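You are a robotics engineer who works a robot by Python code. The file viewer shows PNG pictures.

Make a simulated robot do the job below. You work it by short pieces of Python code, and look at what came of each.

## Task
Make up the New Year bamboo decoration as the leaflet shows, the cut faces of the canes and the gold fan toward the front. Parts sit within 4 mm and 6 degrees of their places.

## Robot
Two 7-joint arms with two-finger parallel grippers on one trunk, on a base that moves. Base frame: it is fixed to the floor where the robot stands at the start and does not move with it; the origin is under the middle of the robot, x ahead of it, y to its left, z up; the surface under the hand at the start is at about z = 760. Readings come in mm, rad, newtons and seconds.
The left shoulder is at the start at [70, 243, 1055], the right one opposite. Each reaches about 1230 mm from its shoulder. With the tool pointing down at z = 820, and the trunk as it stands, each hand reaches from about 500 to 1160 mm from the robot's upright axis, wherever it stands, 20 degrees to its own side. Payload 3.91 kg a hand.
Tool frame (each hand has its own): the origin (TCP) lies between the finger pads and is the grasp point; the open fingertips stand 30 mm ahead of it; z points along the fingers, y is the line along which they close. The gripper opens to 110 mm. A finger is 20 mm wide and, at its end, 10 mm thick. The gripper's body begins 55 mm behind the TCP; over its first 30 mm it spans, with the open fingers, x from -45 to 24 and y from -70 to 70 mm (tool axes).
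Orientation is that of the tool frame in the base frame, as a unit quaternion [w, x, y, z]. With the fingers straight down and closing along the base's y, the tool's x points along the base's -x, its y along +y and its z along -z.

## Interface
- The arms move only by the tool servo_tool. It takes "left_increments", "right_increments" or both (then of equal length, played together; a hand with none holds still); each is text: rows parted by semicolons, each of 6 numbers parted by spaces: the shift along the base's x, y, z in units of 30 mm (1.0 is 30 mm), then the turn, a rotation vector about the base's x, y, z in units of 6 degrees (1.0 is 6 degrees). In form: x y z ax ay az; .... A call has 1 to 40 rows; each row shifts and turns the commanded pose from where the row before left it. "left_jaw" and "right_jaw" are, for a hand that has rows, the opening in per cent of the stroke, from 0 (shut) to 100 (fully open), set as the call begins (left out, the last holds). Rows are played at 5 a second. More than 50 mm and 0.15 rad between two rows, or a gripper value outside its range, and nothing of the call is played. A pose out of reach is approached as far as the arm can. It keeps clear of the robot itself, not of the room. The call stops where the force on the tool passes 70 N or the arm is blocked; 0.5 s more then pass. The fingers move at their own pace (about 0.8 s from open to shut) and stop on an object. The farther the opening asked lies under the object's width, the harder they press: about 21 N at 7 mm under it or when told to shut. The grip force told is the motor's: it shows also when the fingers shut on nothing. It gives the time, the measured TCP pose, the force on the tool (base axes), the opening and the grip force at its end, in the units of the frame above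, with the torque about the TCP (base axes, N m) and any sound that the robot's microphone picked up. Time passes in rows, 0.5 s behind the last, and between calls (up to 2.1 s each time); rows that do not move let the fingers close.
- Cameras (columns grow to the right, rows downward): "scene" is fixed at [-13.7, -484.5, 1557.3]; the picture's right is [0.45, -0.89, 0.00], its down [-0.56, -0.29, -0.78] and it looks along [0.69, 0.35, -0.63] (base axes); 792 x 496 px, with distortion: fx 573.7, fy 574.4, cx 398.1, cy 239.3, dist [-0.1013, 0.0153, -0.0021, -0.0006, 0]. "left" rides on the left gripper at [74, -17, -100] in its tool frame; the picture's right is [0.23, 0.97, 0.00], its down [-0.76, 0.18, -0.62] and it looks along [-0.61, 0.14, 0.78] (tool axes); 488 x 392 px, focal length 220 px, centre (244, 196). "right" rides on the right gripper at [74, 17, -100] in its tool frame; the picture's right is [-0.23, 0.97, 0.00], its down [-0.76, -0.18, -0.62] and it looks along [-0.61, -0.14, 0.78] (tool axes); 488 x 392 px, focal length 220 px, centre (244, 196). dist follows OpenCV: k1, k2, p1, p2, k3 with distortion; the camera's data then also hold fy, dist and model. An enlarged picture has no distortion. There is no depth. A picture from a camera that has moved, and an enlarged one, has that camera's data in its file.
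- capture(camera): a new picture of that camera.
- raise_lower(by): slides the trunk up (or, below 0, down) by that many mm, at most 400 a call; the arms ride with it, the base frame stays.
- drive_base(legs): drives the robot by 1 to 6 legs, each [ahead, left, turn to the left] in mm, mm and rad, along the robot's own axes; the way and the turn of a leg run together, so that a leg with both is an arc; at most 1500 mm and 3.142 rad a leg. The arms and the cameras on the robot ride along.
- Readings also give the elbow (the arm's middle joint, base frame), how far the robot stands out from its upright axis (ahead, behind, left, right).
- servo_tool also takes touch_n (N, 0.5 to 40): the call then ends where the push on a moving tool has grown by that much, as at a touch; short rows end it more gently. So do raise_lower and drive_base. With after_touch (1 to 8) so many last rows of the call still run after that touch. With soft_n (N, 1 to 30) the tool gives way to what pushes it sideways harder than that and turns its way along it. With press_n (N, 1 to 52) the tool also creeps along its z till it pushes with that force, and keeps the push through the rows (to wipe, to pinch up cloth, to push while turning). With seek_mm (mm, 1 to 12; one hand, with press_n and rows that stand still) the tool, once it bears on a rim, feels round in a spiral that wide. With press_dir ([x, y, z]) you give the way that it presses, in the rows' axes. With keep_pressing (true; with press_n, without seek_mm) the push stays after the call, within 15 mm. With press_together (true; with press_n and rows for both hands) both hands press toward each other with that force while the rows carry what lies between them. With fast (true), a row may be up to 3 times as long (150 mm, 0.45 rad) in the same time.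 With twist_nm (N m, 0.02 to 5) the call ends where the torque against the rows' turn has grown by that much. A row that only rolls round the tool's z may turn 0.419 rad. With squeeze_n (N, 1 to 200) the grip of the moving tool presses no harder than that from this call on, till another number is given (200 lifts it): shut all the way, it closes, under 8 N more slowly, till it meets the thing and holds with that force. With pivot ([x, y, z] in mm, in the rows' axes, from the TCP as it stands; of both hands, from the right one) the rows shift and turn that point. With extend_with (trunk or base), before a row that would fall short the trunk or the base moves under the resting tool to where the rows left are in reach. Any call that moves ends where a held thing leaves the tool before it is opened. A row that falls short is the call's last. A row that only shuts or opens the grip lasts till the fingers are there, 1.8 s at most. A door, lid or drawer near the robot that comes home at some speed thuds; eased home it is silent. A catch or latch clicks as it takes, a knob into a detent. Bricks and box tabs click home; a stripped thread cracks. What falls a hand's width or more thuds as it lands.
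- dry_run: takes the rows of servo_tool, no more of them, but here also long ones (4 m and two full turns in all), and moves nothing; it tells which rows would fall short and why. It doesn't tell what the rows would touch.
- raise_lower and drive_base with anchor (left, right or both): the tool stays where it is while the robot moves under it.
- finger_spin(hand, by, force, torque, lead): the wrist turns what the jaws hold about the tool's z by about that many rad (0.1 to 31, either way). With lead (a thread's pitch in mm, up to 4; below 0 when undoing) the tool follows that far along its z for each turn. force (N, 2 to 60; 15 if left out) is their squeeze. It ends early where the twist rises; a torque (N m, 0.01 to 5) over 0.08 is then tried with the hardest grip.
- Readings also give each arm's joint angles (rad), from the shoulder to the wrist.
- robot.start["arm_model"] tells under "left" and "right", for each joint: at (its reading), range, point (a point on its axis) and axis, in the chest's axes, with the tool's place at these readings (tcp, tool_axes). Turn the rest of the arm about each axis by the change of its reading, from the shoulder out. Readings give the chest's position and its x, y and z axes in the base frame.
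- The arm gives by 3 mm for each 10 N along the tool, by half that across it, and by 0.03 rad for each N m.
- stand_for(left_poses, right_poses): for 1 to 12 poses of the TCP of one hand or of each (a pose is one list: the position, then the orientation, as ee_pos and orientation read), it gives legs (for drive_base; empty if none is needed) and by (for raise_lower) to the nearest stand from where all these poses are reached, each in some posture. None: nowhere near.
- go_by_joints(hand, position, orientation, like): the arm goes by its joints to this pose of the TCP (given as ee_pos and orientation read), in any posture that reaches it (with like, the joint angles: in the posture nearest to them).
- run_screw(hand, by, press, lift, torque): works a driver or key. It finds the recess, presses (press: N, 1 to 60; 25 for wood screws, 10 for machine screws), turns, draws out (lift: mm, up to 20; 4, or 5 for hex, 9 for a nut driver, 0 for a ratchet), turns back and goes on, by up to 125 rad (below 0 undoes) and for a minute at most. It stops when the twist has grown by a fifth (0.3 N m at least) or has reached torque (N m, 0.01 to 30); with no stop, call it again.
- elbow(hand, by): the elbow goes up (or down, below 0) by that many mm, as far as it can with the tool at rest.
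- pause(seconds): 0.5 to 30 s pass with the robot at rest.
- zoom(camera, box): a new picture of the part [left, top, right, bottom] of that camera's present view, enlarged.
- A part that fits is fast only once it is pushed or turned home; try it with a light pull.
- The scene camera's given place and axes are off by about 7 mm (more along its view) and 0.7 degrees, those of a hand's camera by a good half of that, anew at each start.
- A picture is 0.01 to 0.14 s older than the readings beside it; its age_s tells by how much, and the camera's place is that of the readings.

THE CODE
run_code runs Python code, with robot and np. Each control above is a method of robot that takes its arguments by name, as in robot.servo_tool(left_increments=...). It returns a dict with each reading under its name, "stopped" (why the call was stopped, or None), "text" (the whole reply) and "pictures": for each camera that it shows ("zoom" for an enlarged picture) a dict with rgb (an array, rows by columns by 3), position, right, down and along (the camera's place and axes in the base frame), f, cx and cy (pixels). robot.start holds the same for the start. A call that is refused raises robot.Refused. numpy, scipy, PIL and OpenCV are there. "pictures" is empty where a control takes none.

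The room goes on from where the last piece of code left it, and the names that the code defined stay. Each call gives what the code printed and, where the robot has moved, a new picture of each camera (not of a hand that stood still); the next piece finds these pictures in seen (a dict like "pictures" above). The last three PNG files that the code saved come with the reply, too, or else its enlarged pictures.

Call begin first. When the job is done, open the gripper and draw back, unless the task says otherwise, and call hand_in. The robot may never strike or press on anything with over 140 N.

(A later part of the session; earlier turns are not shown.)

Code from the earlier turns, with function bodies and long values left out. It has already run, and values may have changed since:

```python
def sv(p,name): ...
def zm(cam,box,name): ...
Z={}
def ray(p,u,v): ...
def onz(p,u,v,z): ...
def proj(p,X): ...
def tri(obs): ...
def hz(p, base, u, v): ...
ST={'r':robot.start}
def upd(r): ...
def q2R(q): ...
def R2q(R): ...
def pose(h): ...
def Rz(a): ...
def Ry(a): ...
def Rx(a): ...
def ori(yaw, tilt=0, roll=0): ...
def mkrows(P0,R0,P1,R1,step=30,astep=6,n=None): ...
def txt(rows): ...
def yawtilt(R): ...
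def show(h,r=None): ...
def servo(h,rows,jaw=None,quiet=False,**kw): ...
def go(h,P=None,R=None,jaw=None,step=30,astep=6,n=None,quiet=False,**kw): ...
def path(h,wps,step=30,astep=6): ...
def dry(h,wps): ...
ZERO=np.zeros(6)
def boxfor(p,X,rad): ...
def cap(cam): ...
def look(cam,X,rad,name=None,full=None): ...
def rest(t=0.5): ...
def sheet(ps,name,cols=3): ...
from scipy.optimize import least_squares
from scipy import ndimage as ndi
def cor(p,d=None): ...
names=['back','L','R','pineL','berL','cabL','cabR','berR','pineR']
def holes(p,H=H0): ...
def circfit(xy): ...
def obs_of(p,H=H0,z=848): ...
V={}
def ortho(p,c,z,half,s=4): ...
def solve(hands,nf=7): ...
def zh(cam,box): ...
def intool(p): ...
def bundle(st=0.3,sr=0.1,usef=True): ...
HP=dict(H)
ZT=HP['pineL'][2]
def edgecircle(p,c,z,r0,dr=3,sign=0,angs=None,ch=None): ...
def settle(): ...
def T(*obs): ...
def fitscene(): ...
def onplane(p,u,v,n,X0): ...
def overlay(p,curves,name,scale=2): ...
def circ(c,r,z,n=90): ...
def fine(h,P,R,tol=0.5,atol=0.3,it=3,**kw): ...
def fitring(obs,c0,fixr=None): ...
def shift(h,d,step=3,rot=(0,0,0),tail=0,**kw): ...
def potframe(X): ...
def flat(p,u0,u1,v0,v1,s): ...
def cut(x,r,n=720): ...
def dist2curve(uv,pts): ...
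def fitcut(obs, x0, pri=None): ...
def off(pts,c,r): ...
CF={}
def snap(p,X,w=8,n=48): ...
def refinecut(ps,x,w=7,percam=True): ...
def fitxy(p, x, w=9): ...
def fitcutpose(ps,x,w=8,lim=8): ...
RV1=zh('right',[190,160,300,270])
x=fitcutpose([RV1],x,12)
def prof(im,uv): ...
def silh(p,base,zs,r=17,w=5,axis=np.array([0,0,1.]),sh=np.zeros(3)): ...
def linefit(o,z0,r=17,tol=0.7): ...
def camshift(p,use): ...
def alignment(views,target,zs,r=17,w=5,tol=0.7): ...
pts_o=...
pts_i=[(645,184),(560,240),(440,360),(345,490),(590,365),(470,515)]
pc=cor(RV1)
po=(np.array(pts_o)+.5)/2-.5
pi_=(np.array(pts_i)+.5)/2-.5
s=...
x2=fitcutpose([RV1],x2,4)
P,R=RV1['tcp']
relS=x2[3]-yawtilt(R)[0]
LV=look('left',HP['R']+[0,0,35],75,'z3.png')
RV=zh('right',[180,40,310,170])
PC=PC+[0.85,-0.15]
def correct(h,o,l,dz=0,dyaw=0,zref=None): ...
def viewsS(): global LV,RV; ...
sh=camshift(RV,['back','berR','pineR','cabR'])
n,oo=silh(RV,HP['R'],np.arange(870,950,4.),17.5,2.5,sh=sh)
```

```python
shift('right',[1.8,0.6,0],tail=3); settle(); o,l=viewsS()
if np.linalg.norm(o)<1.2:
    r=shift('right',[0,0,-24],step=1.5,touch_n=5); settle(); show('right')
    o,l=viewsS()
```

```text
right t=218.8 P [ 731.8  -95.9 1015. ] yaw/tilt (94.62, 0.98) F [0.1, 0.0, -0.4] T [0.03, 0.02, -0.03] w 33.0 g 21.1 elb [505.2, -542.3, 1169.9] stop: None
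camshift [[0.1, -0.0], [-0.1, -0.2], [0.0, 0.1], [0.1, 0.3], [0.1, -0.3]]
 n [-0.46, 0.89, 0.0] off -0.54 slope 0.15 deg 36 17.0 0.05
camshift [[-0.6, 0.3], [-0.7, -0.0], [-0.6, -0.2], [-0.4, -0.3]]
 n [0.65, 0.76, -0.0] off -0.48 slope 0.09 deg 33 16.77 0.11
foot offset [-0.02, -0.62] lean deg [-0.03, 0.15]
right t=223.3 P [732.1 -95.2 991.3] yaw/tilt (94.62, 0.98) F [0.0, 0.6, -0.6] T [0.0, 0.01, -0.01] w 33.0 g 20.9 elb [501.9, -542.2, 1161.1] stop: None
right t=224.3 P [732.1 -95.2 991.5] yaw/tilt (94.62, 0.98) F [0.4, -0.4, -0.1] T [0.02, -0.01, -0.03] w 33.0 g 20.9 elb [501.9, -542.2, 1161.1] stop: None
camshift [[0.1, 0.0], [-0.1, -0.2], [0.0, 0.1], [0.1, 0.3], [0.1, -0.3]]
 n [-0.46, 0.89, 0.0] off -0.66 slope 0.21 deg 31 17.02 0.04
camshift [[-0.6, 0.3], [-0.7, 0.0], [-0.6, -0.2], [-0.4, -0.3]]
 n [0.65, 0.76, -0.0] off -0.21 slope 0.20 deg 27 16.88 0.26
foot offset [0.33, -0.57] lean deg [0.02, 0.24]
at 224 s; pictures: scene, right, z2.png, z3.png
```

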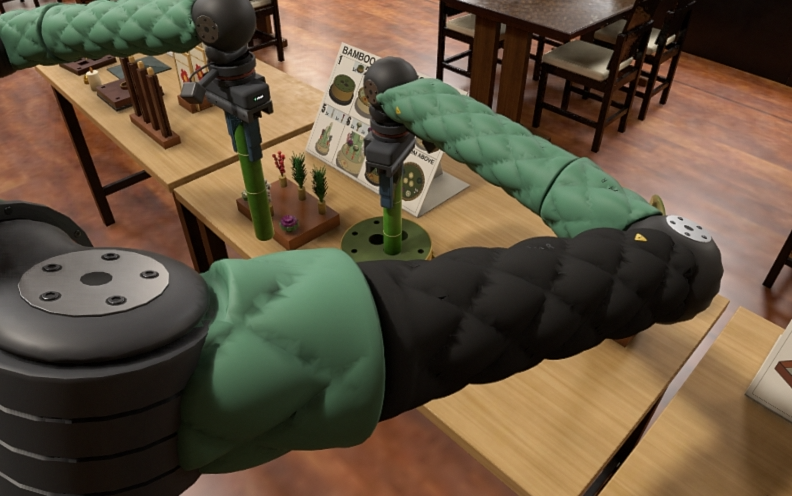

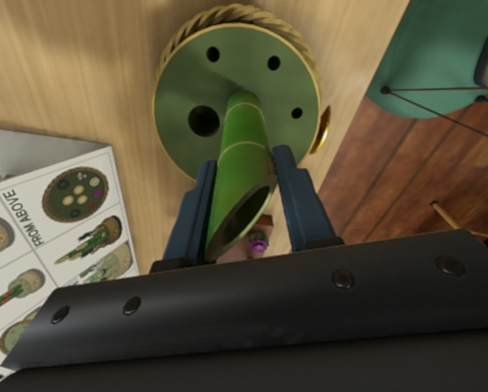

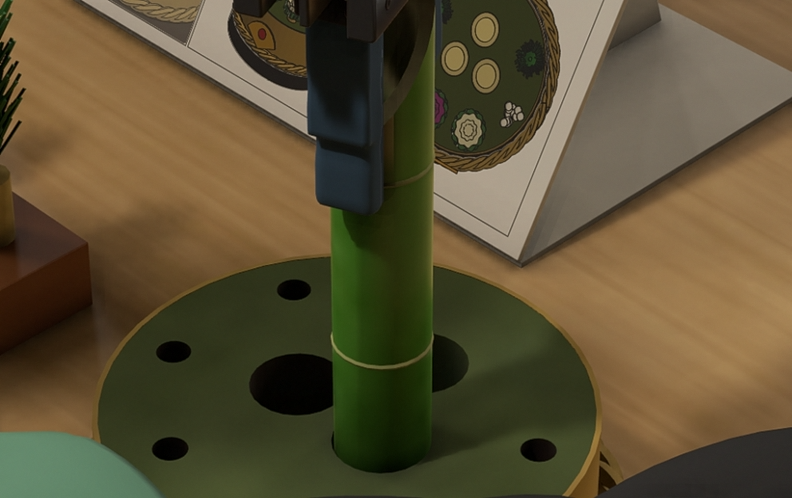

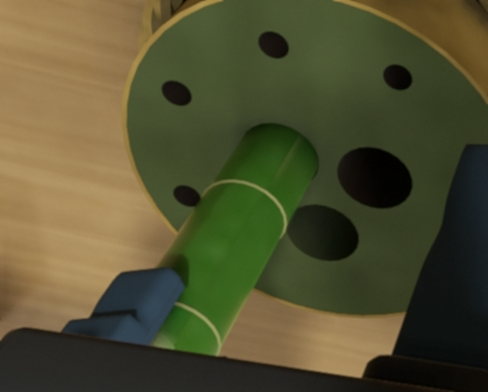

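```python
r=shift('right',[0,0.3,-48],step=1.5,touch_n=5); settle(); show('right')
print('foot z',pose('right')[0][2]-166)
Z['g']=zm('scene',[340,170,450,270],'z2.png')
```

```text
right t=229.5 P [732.5 -95.6 959.5] yaw/tilt (94.62, 1.02) F [0.5, 0.1, -1.5] T [0.0, 0.0, 0.03] w 33.0 g 21.2 elb [497.9, -539.3, 1146.7] stop: stopped in row 23 (right hand): the force on the tool changed by as much as was asked; the commanded pose now lies on the row's line, as far along as the tool got
right t=230.5 P [732.2 -95.6 959.7] yaw/tilt (94.62, 0.98) F [1.1, -1.6, -0.6] T [0.0, 0.01, 0.02] w 33.0 g 21.3 elb [494.4, -540.8, 1144.2] stop: None
foot z 793.7
at 231 s; pictures: scene, right, z2.png
```

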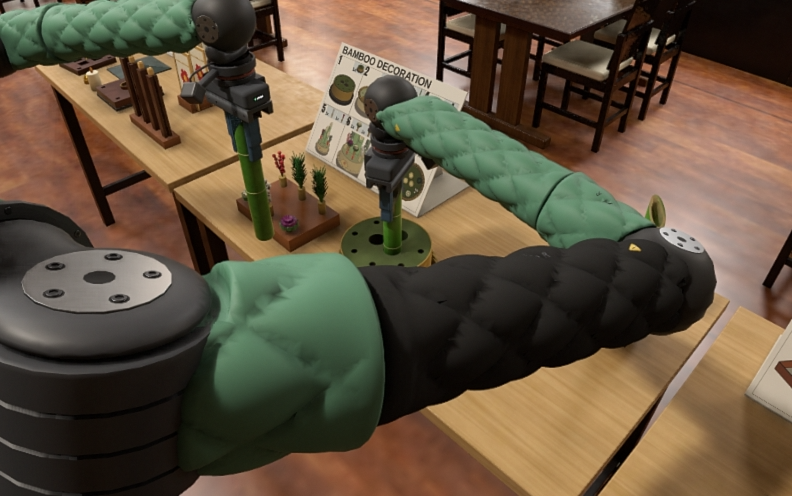

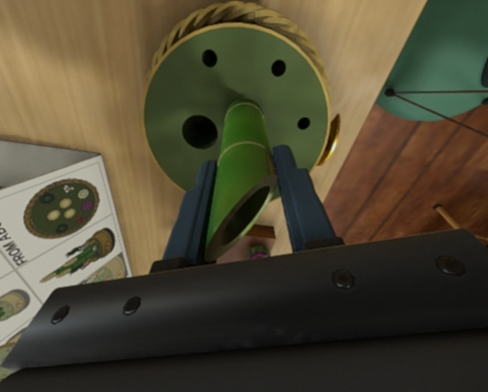

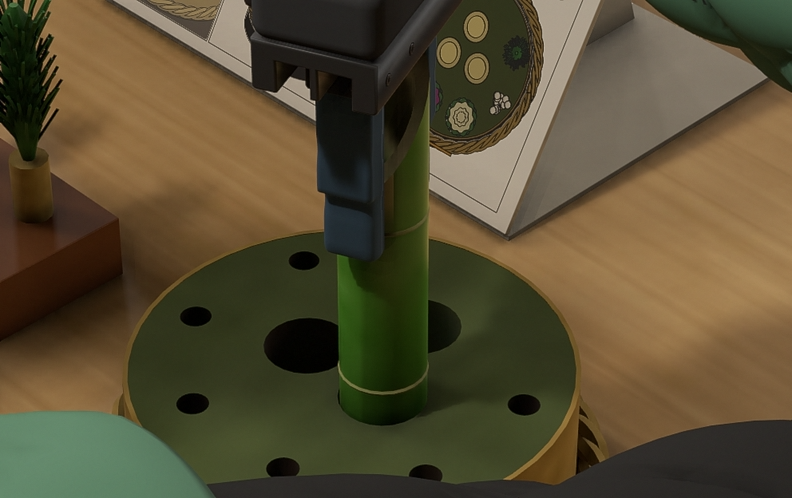

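```python
for i in range(6):
    r=shift('right',[0,0,-1],step=1,tail=2)
    if ST['r']['right_force'][2]>7: break
RVb=zh('right',[190,160,300,270]); sheet([RV1,RVb],'z1.png',2)
```

```text
right t=231.2 P [732.1 -95.2 959.4] yaw/tilt (94.78, 0.92) F [-0.7, 0.2, 0.4] T [-0.04, -0.04, -0.02] w 33.0 g 21.5 elb [498.0, -538.6, 1145.8] stop: None
right t=231.9 P [732.4 -95.6 959.4] yaw/tilt (94.78, 0.98) F [-0.6, -0.3, 3.5] T [-0.04, 0.03, -0.01] w 33.0 g 20.8 elb [498.0, -538.6, 1145.8] stop: None
right t=232.6 P [732.3 -95.1 959.4] yaw/tilt (94.78, 0.94) F [0.6, -0.2, 6.3] T [-0.07, -0.02, -0.01] w 33.0 g 20.6 elb [497.6, -539.2, 1143.9] stop: None
right t=233.3 P [732.5 -95.4 959.3] yaw/tilt (94.78, 0.98) F [-1.2, -1.0, 8.5] T [-0.03, 0.09, 0.0] w 33.0 g 21.3 elb [497.6, -539.2, 1143.9] stop: None
at 233 s; pictures: scene, z1.png
```

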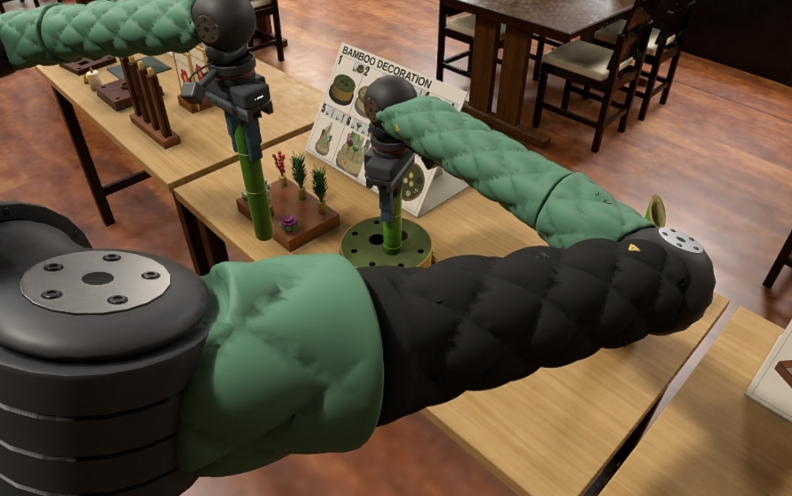

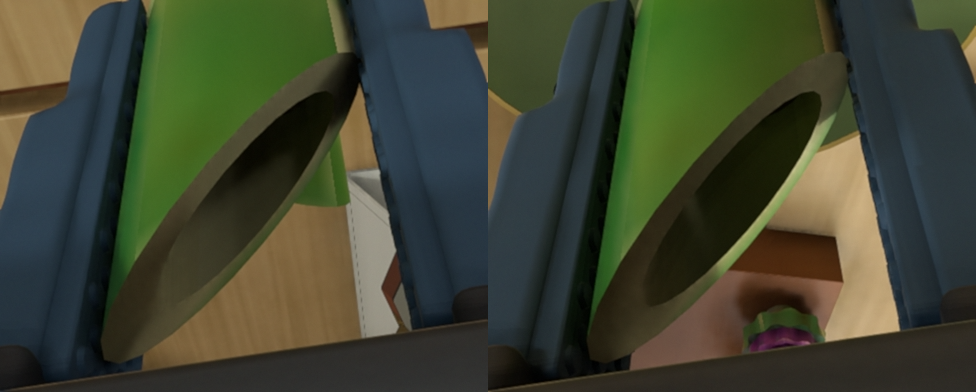

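```python
shift('right',[0,0,2.5],tail=2)
servo('right',[ZERO]*5,jaw=50)
r=shift('right',[0,0,95],step=6,touch_n=4); settle()
RV=look('right',[HP['R'][0],HP['R'][1],973.5],45)
x=np.r_[HP['R'][:2],973.5,161,1.49,17,11.86]; x=fitcutpose([RV],x,9); overlay(RV,[cut(x,17,60),cut(x,11.86,40)],'z1.png',2)
servo('right',path('right',[([700,-230,1090],ori(-200)),([620,-300,1090],ori(-110)),([580,-300,1050],ori(-10))],30,7),jaw=100)
r=upd(robot.raise_lower(by=-50)); show('left'); show('right')
```

```text
right t=234.0 P [733.2 -94.5 959.7] yaw/tilt (94.78, 1.04) F [-0.1, -0.9, 3.5] T [-0.14, 0.02, 0.03] w 33.0 g 21.1 elb [499.1, -538.0, 1145.0] stop: None
right t=235.8 P [733.3 -94.3 960. ] yaw/tilt (94.62, 1.2) F [-0.9, 0.9, 0.7] T [-0.03, 0.01, 0.02] w 55.2 g 0.0 elb [499.1, -538.0, 1145.0] stop: None
right t=240.0 P [ 732.1  -95.5 1053.1] yaw/tilt (94.62, 0.72) F [0.0, 0.1, -0.2] T [-0.02, -0.01, 0.01] w 55.2 g 0.1 elb [507.5, -541.0, 1185.9] stop: None
cutpose [731.04, -98.19, 975.17, 160.94] delta [-0.5 -0.6  1.7 -0.1] px 0.13
right t=249.8 P [ 579.6 -299.4 1049. ] yaw/tilt (-10.21, 0.11) F [-0.5, -0.1, 0.6] T [0.01, -0.01, 0.0] w 110.1 g 0.0 elb [310.0, -728.3, 1239.5] stop: None
left t=251.0 P [ 588.5   91.3 1061.9] yaw/tilt (-14.93, 0.57) F [0.2, 0.2, -1.0] T [-0.02, 0.01, 0.03] w 33.2 g 21.1 elb [489.4, 579.8, 1177.1] stop: None
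right t=251.0 P [ 577.5 -298.5 1000.2] yaw/tilt (-10.21, 0.11) F [-0.5, 0.3, 0.2] T [-0.03, 0.01, -0.01] w 110.1 g 0.0 elb [308.7, -724.0, 1191.8] stop: None
at 251 s; pictures: scene, right, left, z1.png
```

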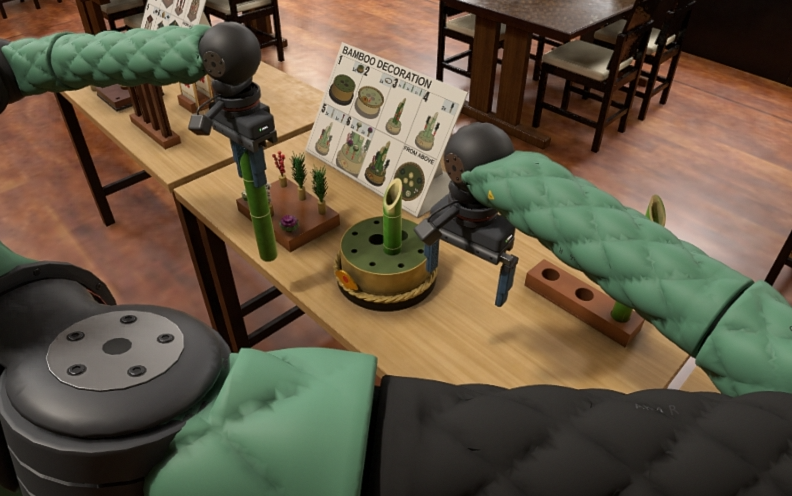

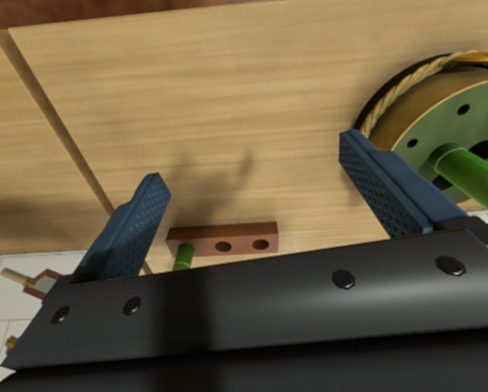

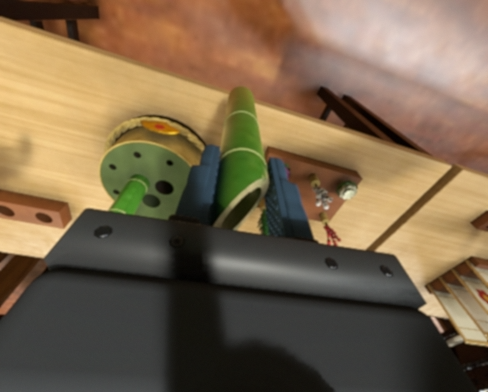

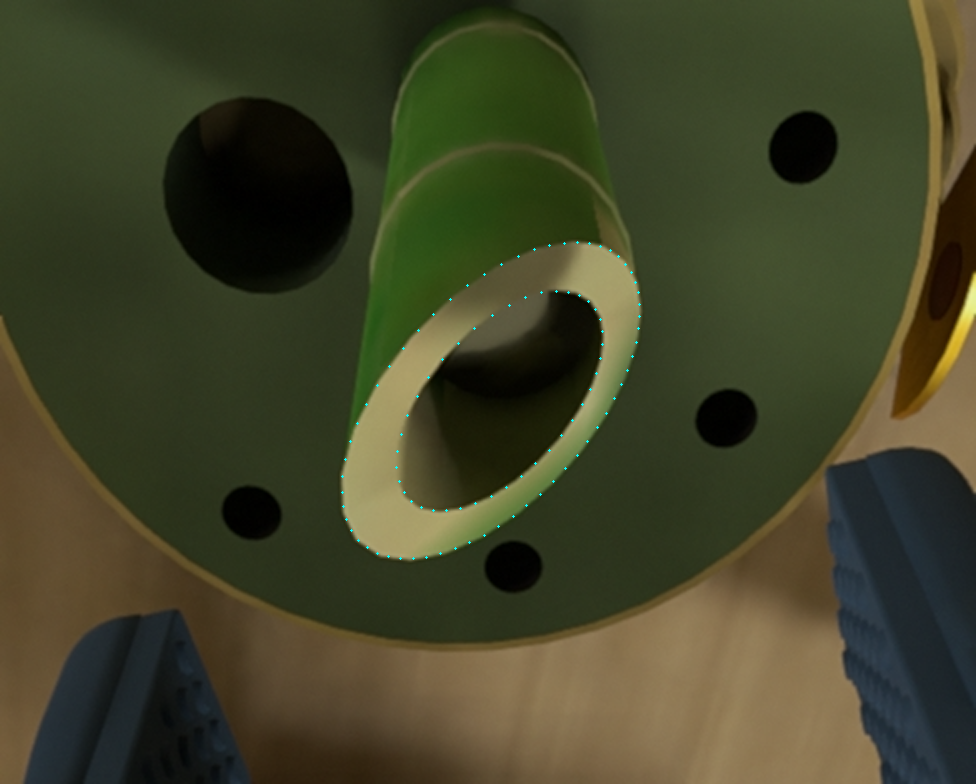

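```python
RM=ori(70.85); tL=HP['L']
wps=[([590,90,1095],ori(-15)),([720,20,1095],ori(60)),([tL[0]+3,tL[1]+8,1085],RM),([tL[0],tL[1],1060],RM)]
dry('left',wps); servo('left',path('left',wps,15,5)); settle(); show('left')
wps=[([560,-150,990],ori(-5,25)),([545,-40,960],ori(-5,45))]
dry('right',wps); servo('right',path('right',wps,25,5)); settle(); show('right'); show('left')
Z['g']=zm('scene',[330,160,440,262],'z2.png'); RV=look('right',tL+[0,0,50],85,'z3.png')
```

```text
every row is in reach
left t=256.6 P [ 746.8  -56.9 1057.6] yaw/tilt (70.78, 0.36) F [0.6, 0.0, -0.5] T [0.0, 0.0, -0.01] w 33.2 g 20.7 elb [578.7, 414.6, 1175.2] stop: None
left t=257.6 P [ 746.8  -56.9 1058. ] yaw/tilt (70.78, 0.36) F [-0.9, 0.5, -1.4] T [-0.01, 0.04, 0.0] w 33.2 g 20.1 elb [579.3, 416.0, 1174.4] stop: None
every row is in reach
right t=261.2 P [546.3 -41.  959.9] yaw/tilt (-5.0, 45.21) F [0.1, -0.2, 0.0] T [0.01, 0.0, -0.02] w 110.1 g 0.0 elb [524.3, -516.2, 1125.4] stop: None
right t=262.2 P [546.2 -41.  959.9] yaw/tilt (-5.0, 45.21) F [-0.3, -0.2, 0.3] T [0.0, 0.03, 0.0] w 110.1 g 0.0 elb [524.3, -516.2, 1125.4] stop: None
left t=262.2 P [ 746.5  -56.9 1057.9] yaw/tilt (70.78, 0.47) F [0.1, 0.0, -0.3] T [0.01, 0.03, 0.01] w 33.2 g 20.9 elb [581.1, 412.7, 1177.0] stop: None
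at 262 s; pictures: scene, right, left, z2.png, z3.png
```

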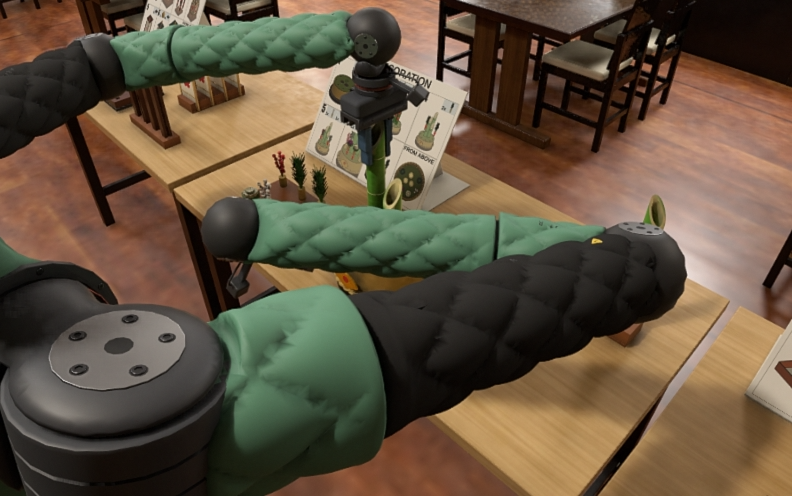

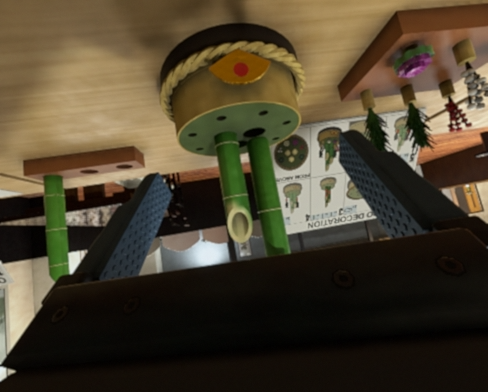

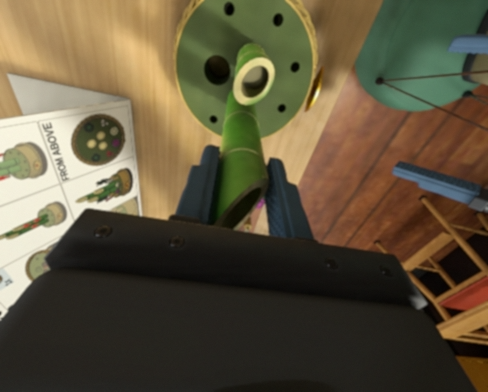

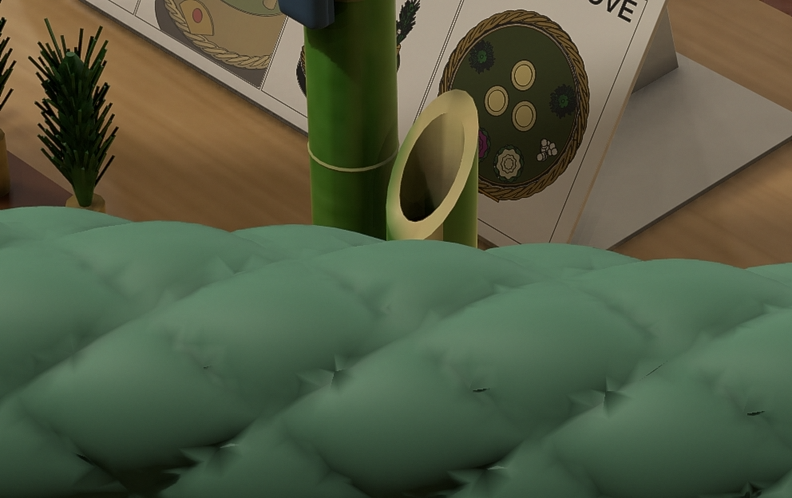

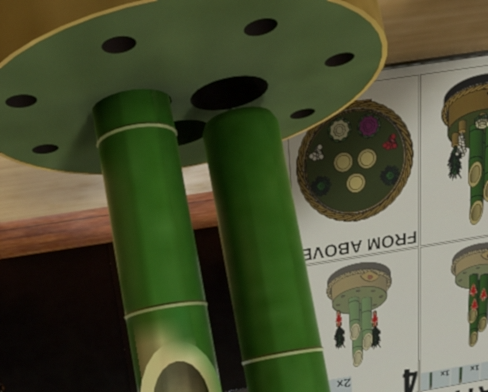

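```python
LVh=zh('left',[195,140,285,235])
OBS_A=(np.array([545,-40,960.]),ori(-5,45)); OBS_B=(np.array([600,-330,1000.]),ori(10,10))
RVa=RV
servo('right',path('right',[([560,-150,990],ori(-5,25)),OBS_B],30,6)); settle(); show('left')
Z['g']=zm('scene',[330,160,440,262],'z2.png')
o,l=alignment([(Z['g'],['pineL','berL','cabL','cabR','berR','pineR']),(RVa,['cabL','cabR','berR','berL'])],tL,np.arange(864,965,3.),w=4,tol=0.6)
P,R=LVh['tcp']; x=np.r_[P[:2],P[2]+16.1,161,1.49,17,11.86]; x=fitcutpose([LVh],x,10); print(R.T@(x[:3]-P))
overlay(LVh,[cut(x,17,60),cut(x,11.86,40)],'z1.png',2)
```

```text
right t=265.3 P [ 600.  -328.4 1000.3] yaw/tilt (10.14, 9.8) F [-0.2, 0.8, -0.1] T [0.0, -0.02, 0.01] w 110.1 g 0.1 elb [276.1, -743.2, 1230.1] stop: None
left t=266.3 P [ 746.4  -57.2 1057.9] yaw/tilt (70.78, 0.36) F [0.3, -0.4, -0.5] T [-0.03, -0.01, 0.04] w 33.2 g 20.9 elb [579.1, 415.8, 1176.9] stop: None
code8:40: RuntimeWarning: Mean of empty slice.
  c=xy.mean(0)
numpy/_core/_methods.py:144: RuntimeWarning: invalid value encountered in scalar divide
  ret = ret.dtype.type(ret / rcount)
camshift [[-0.0, 1.0], [-0.1, 0.0], [-0.0, 0.2], [-0.1, -0.5]]
 n [-0.49, 0.87, 0.0] off -2.17 slope 0.71 deg 11 16.98 0.1
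camshift [[-2.0, 1.0], [-1.9, 1.0], [-1.9, 1.0], [-2.1, 1.0]]
 n [0.13, 0.99, -0.0] off 1.67 slope -0.28 deg 28 16.85 0.04
foot offset [6.02, 0.9] lean deg [-1.59, -0.08]
cutpose [747.28, -53.05, 1069.64, 163.18] delta [ 0.8  3.9 -4.4  2.2] px 1.52
[ -3.9   0.4 -11.8]
at 266 s; pictures: scene, right, z2.png, z1.png
```

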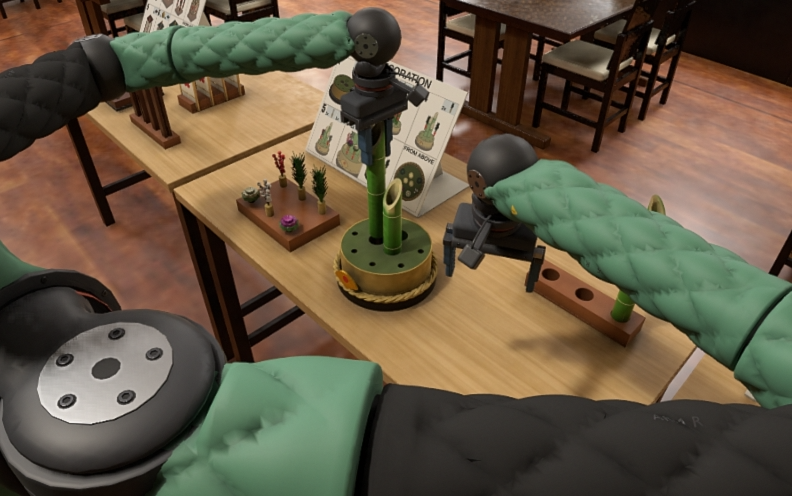

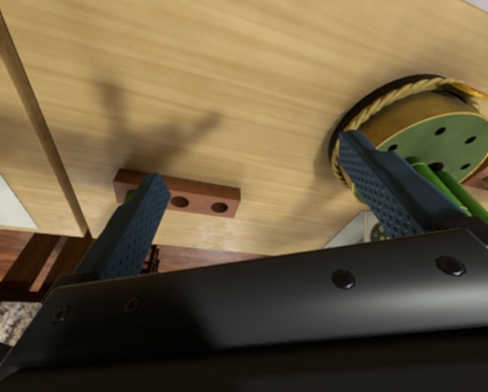

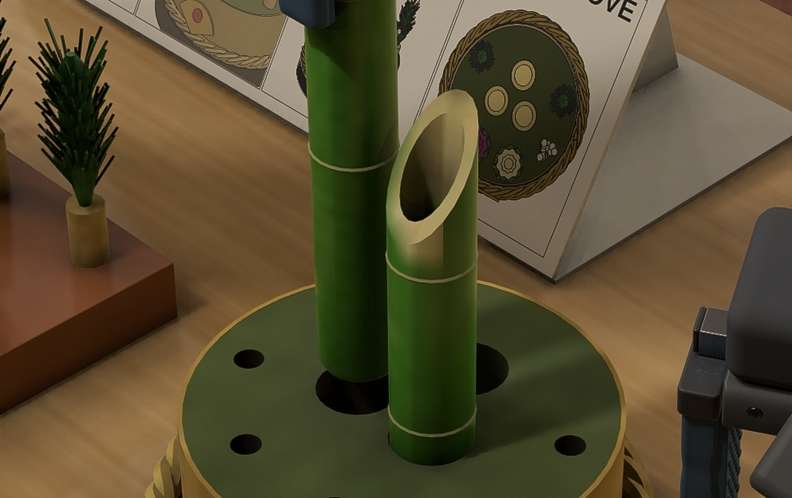

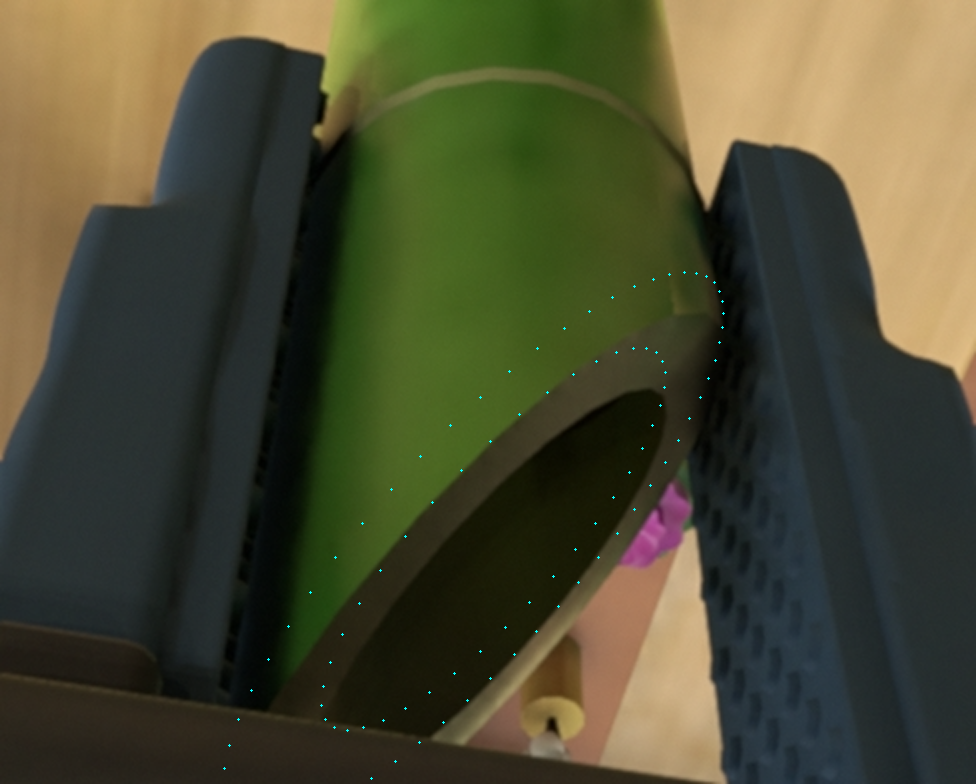

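```python
def own(h,target,use,zs,box,r=17.45,w=4,tol=0.9):
    p=zh(h,box); sh=camshift(p,use); n,oo=silh(p,target,zs,r,w,sh=sh); q,cnt,rr,sd=linefit(oo,target[2],r,tol); print(' own n',np.round(n,2).tolist(),'off %.2f slope %.2f'%(q[0],np.degrees(q[1])),cnt,rr,sd); return p,n,q
p,n,q=own('left',tL,['back','berR','pineR','cabR'],np.arange(900,1015,4.),[180,10,310,170],w=5)
correct('left',[5.0,0.8],np.radians([-1.3,-0.1]),dz=-5); settle(); show('left')
Z['g']=zm('scene',[330,160,440,275],'z2.png')
sh=camshift(Z['g'],['pineL','berL','cabL','cabR','berR','pineR'])
n,oo=silh(Z['g'],tL,np.arange(858,1010,4.),17,3,sh=sh); print(n,np.round(oo,2).tolist())
p,n,q=own('left',tL,['back','berR','pineR','cabR'],np.arange(900,1015,4.),[180,10,310,170]); sv(p,'z1.png')
```

```text
camshift [[-0.3, -1.2], [-0.1, -1.6], [-0.1, -1.6], [-0.3, -1.7]]
 own n [-1.0, 0.1, 0.0] off -5.07 slope 0.87 23 17.1 0.13
left t=267.6 P [ 746.5  -58.7 1054.7] yaw/tilt (70.78, 1.03) F [0.0, 0.1, -0.6] T [0.02, 0.0, 0.01] w 33.2 g 20.5 elb [579.4, 413.3, 1172.8] stop: None
left t=268.6 P [ 746.5  -58.6 1054.7] yaw/tilt (70.78, 1.03) F [-0.3, 0.2, -1.7] T [0.01, 0.02, 0.0] w 33.2 g 21.0 elb [579.4, 413.3, 1172.8] stop: None
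camshift [[-1.3, 2.2], [-0.2, -0.1], [-0.1, 0.0], [-0.0, -0.1], [-0.0, -0.3], [-0.1, -0.5]]
[-0.5  0.9  0. ] [[858.0, 0.2, 16.95], [862.0, -1.38, 18.62], [866.0, 1.4, 15.45], [870.0, 1.37, 15.43], [874.0, -0.03, 16.58], [878.0, 0.22, 16.62], [882.0, 0.05, 16.8], [886.0, 1.25, 15.45], [890.0, 0.05, 16.55], [894.0, 0.45, 17.05], [898.0, -1.58, 18.42], [902.0, 0.5, 16.3], [906.0, 1.5, 15.55], [910.0, -1.5, 18.5], [914.0, -0.78, 17.72], [918.0, 0.72, 16.33], [922.0, 1.42, 15.48], [926.0, 1.1, 15.8], [930.0, -1.1, 17.7], [934.0, -0.58, 17.23], [938.0, -0.45, 17.0], [942.0, -0.63, 17.17], [946.0, -0.83, 17.38], [950.0, -2.13, 16.88], [954.0, -1.93, 18.07], [958.0, 0.02, 16.62], [962.0, -0.13, 16.68], [966.0, -0.25, 16.6], [970.0, -0.05, 16.8], [974.0, -0.03, 16.88], [978.0, -0.05, 16.85], [982.0, -0.1, 16.85], [986.0, 0.47, 17.38], [990.0, 1.22, 18.17], [994.0, 1.47, 18.47], [998.0, 0.97, 18.97], [1002.0, 0.32, 18.27], [1006.0, -0.28, 18.27]]
camshift [[0.5, -0.2], [0.8, -0.4], [0.6, -0.4], [0.7, -0.5]]
 own n [-1.0, 0.06, 0.0] off -0.31 slope -0.56 25 17.27 0.12
at 269 s; pictures: scene, left, z2.png, z1.png
```

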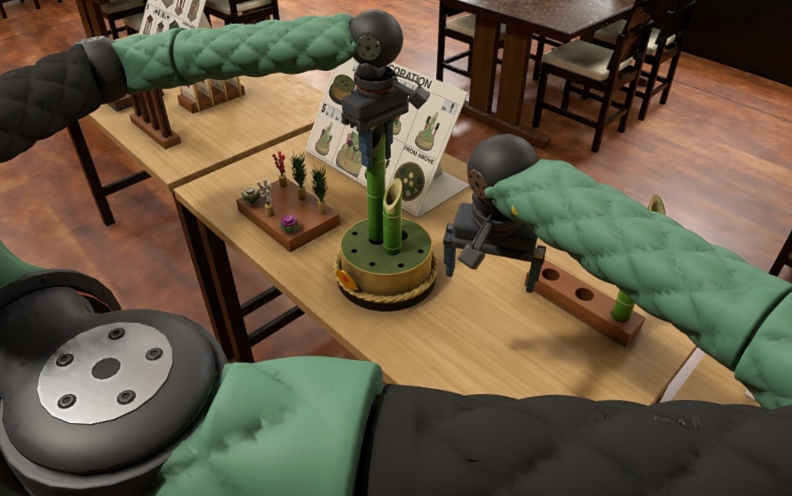

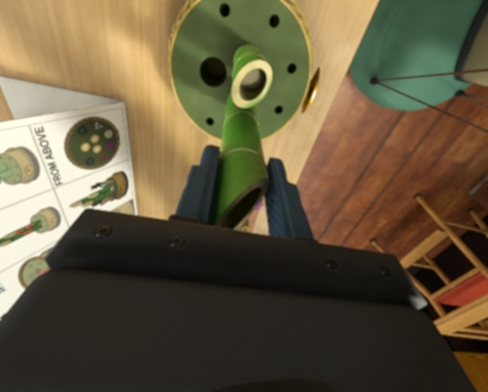

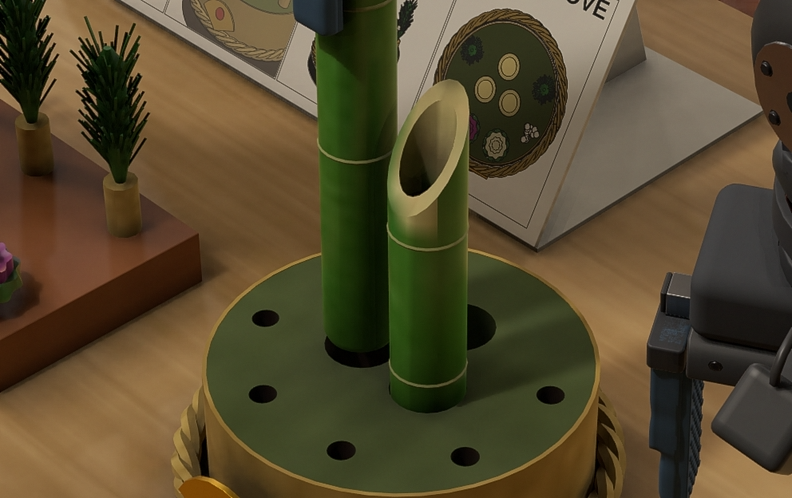

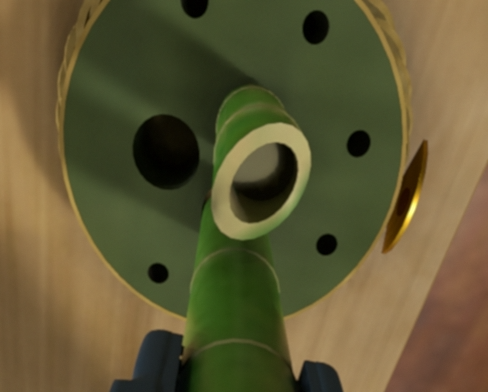

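```python
correct('left',[0.3,0.0],np.radians([0.35,0.1]))
r=shift('left',[0,0,-24],step=1.5,touch_n=5); settle(); show('left')
if not r['stopped']:
    r=shift('left',[0,0,-38],step=1.5,touch_n=5); settle(); show('left')
Z['g']=zm('scene',[330,160,440,275],'z2.png')
```

```text
left t=269.7 P [ 744.3  -59.6 1052.7] yaw/tilt (70.78, 1.03) F [0.8, -0.1, -0.2] T [-0.03, -0.01, 0.01] w 33.2 g 20.9 elb [580.9, 414.5, 1171.7] stop: None
left t=273.4 P [ 745.4  -57.9 1030. ] yaw/tilt (70.78, 0.87) F [0.7, -0.1, -1.2] T [-0.07, -0.13, -0.02] w 33.2 g 21.2 elb [576.0, 413.8, 1158.5] stop: None
left t=274.4 P [ 745.8  -58.9 1030.3] yaw/tilt (70.71, 0.72) F [2.0, -0.7, -1.3] T [-0.22, -0.26, -0.02] w 33.2 g 20.2 elb [577.0, 417.0, 1162.1] stop: None
left t=279.9 P [747.  -58.1 996.4] yaw/tilt (70.87, 0.97) F [0.3, -0.8, -1.5] T [-0.02, -0.05, 0.01] w 33.2 g 20.9 elb [574.0, 413.0, 1142.7] stop: stopped in row 25 (left hand): the force on the tool changed by as much as was asked; the commanded pose now lies on the row's line, as far along as the tool got
left t=280.9 P [745.3 -58.3 996.9] yaw/tilt (70.78, 0.81) F [0.4, -0.6, 2.3] T [-0.07, -0.13, 0.02] w 33.2 g 20.8 elb [574.2, 415.3, 1139.6] stop: None
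at 281 s; pictures: scene, left, z2.png
```

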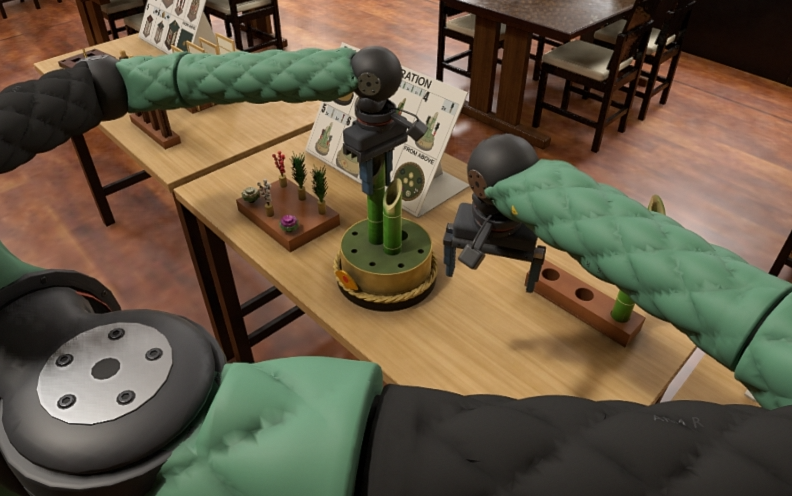

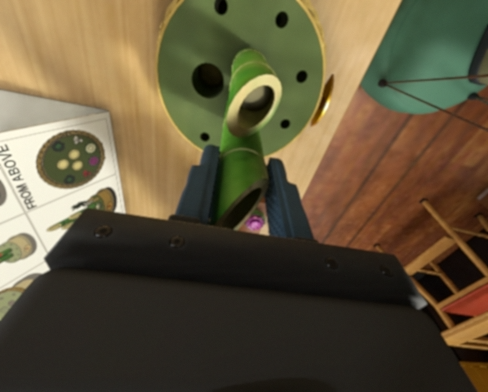

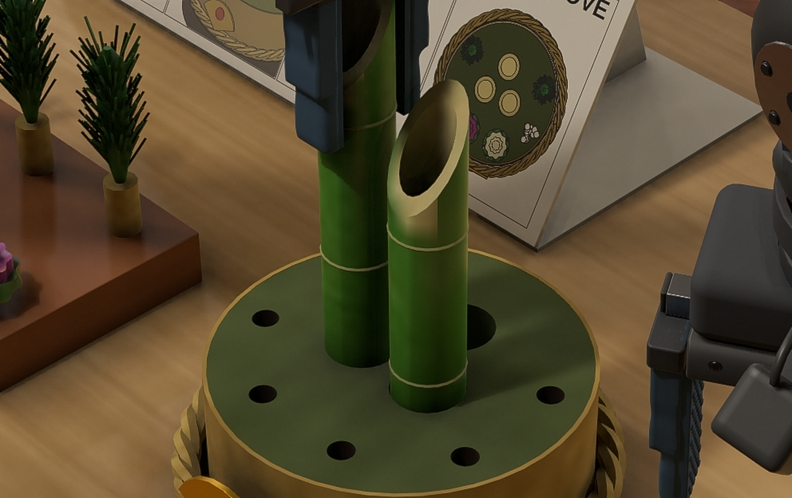

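```python
servo('left',[ZERO]*5,jaw=46)
r=shift('left',[0,0,95],step=6,touch_n=4); settle()
LV=look('left',[tL[0],tL[1],1013],45)
x=np.r_[tL[:2],1013,161,1.49,17,11.86]; x=fitcutpose([LV],x,9); overlay(LV,[cut(x,17,60),cut(x,11.86,40)],'z1.png',2)
servo('left',path('left',[([700,100,1110],ori(20)),([680,200,1080],ori(-19))],30,7),jaw=100); settle()
f=cap('left'); V['s1']=look('left',[815,215,830],150,'z3.png',f)
```

```text
left t=282.4 P [745.2 -58.  996.7] yaw/tilt (70.78, 0.9) F [0.1, -0.1, -0.2] T [0.02, -0.02, -0.01] w 50.2 g 0.0 elb [574.2, 415.3, 1139.6] stop: None
left t=286.9 P [ 743.5  -58.8 1090.8] yaw/tilt (70.78, 0.9) F [-0.4, -0.1, -0.2] T [-0.03, -0.02, -0.01] w 50.2 g 0.0 elb [586.0, 412.9, 1186.4] stop: None
cutpose [745.66, -55.64, 1013.76, 161.13] delta [0.  1.2 0.8 0.1] px 0.26
left t=291.7 P [ 682.   200.  1081.2] yaw/tilt (-19.0, 0.36) F [0.5, 0.5, 0.0] T [-0.02, 0.0, -0.02] w 109.7 g 0.0 elb [435.9, 638.0, 1190.4] stop: None
at 293 s; pictures: scene, left, z1.png, z3.png
```

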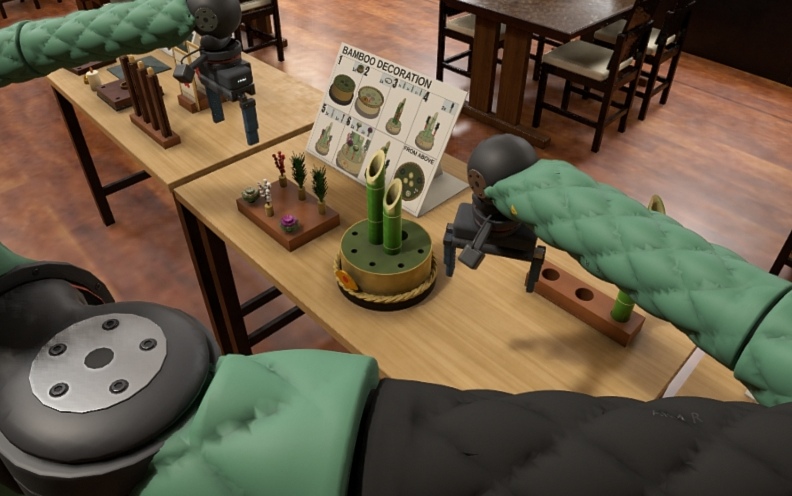

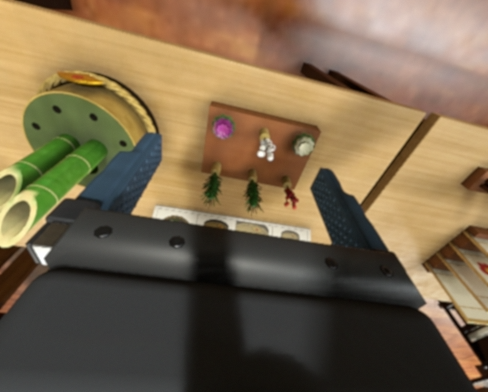

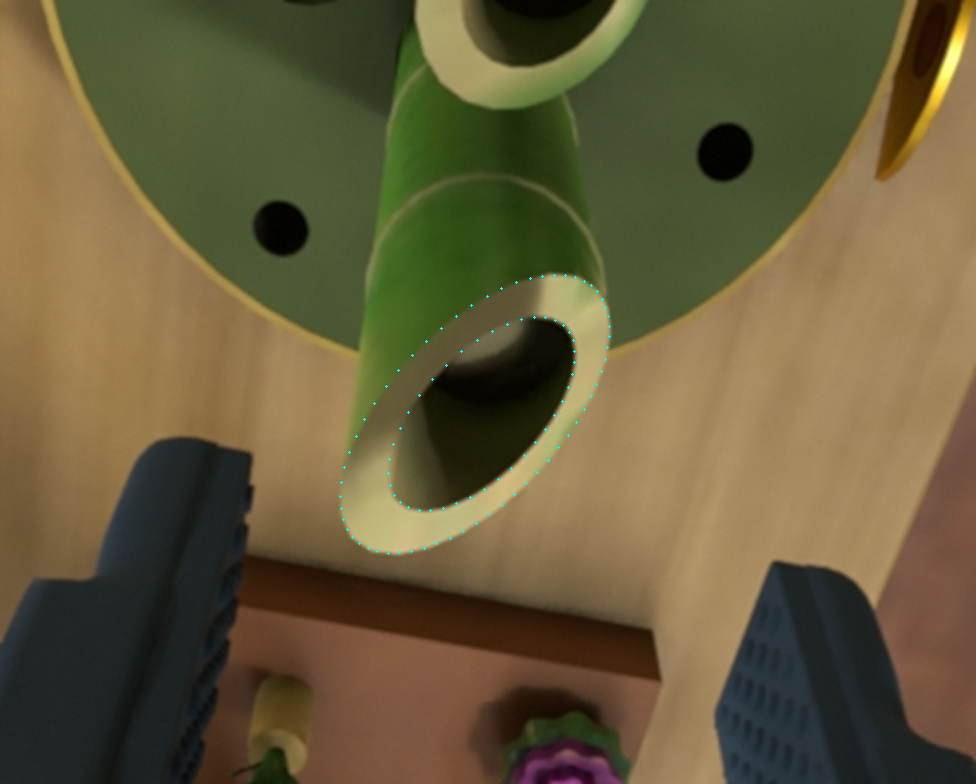

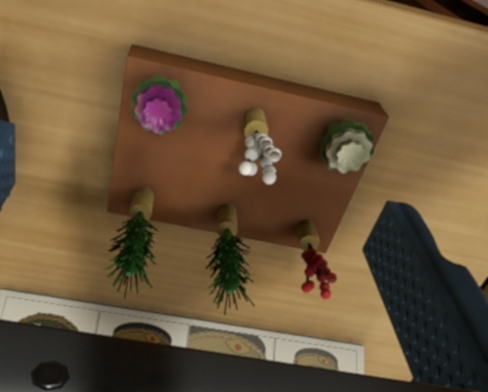

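```python
Tx=CF['tall']; yL=Tx[3]-360
wps=[([600,-380,1150],ori(-30)),([700,-480,1150],ori(-90)),([Tx[0],Tx[1],1150],ori(yL)),([Tx[0],Tx[1],1105],ori(yL))]
dry('right',wps+[([Tx[0],Tx[1],1018],ori(yL)),([Tx[0],Tx[1],1150],ori(yL)),([810,-200,1150],ori(-199)),([776.5,-90,1110],ori(-199)),([776.5,-90,1046],ori(-199))])
servo('right',path('right',wps),jaw=48); settle(); show('right')
RV=look('right',Tx[:3],45); x=fitxy(RV,Tx); overlay(RV,[cut(x,x[5],60),cut(x,x[6],40)],'z1.png',2)
P,R=pose('right'); d=x[:2]-P[:2]; print(d); assert np.linalg.norm(d)<5
shift('right',[d[0],d[1],0],tail=2)
r=shift('right',[0,0,1018-P[2]],step=4,touch_n=3); settle(); show('right')
```

```text
every row is in reach
right t=298.6 P [ 806.2 -532.8 1105.5] yaw/tilt (-128.56, 0.26) F [0.0, -0.1, -0.8] T [-0.03, 0.02, -0.01] w 52.3 g 0.1 elb [332.6, -715.7, 1266.7] stop: None
right t=299.6 P [ 806.1 -532.7 1105.8] yaw/tilt (-128.56, 0.26) F [-0.7, -0.5, 0.5] T [0.02, -0.05, 0.02] w 52.3 g 0.0 elb [332.6, -715.7, 1266.7] stop: None
fitxy [ 806.8 -533.3] delta [ 0.2 -0.6] px 0.53
[ 0.7 -0.6]
right t=300.2 P [ 806.5 -533.8 1105.1] yaw/tilt (-128.56, 0.26) F [0.1, 0.3, -0.1] T [-0.03, 0.01, 0.0] w 52.3 g 0.0 elb [332.6, -715.7, 1266.7] stop: None
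right t=305.0 P [ 806.8 -535.1 1017. ] yaw/tilt (-128.56, 0.26) F [0.7, 0.4, -0.6] T [-0.01, -0.02, -0.01] w 52.3 g 0.0 elb [332.8, -719.2, 1241.4] stop: None
right t=306.0 P [ 806.7 -535.  1017.1] yaw/tilt (-128.56, 0.26) F [0.3, 0.2, 0.1] T [0.02, -0.01, 0.0] w 52.3 g 0.0 elb [332.8, -719.2, 1241.4] stop: None
at 306 s; pictures: scene, right, z1.png
```

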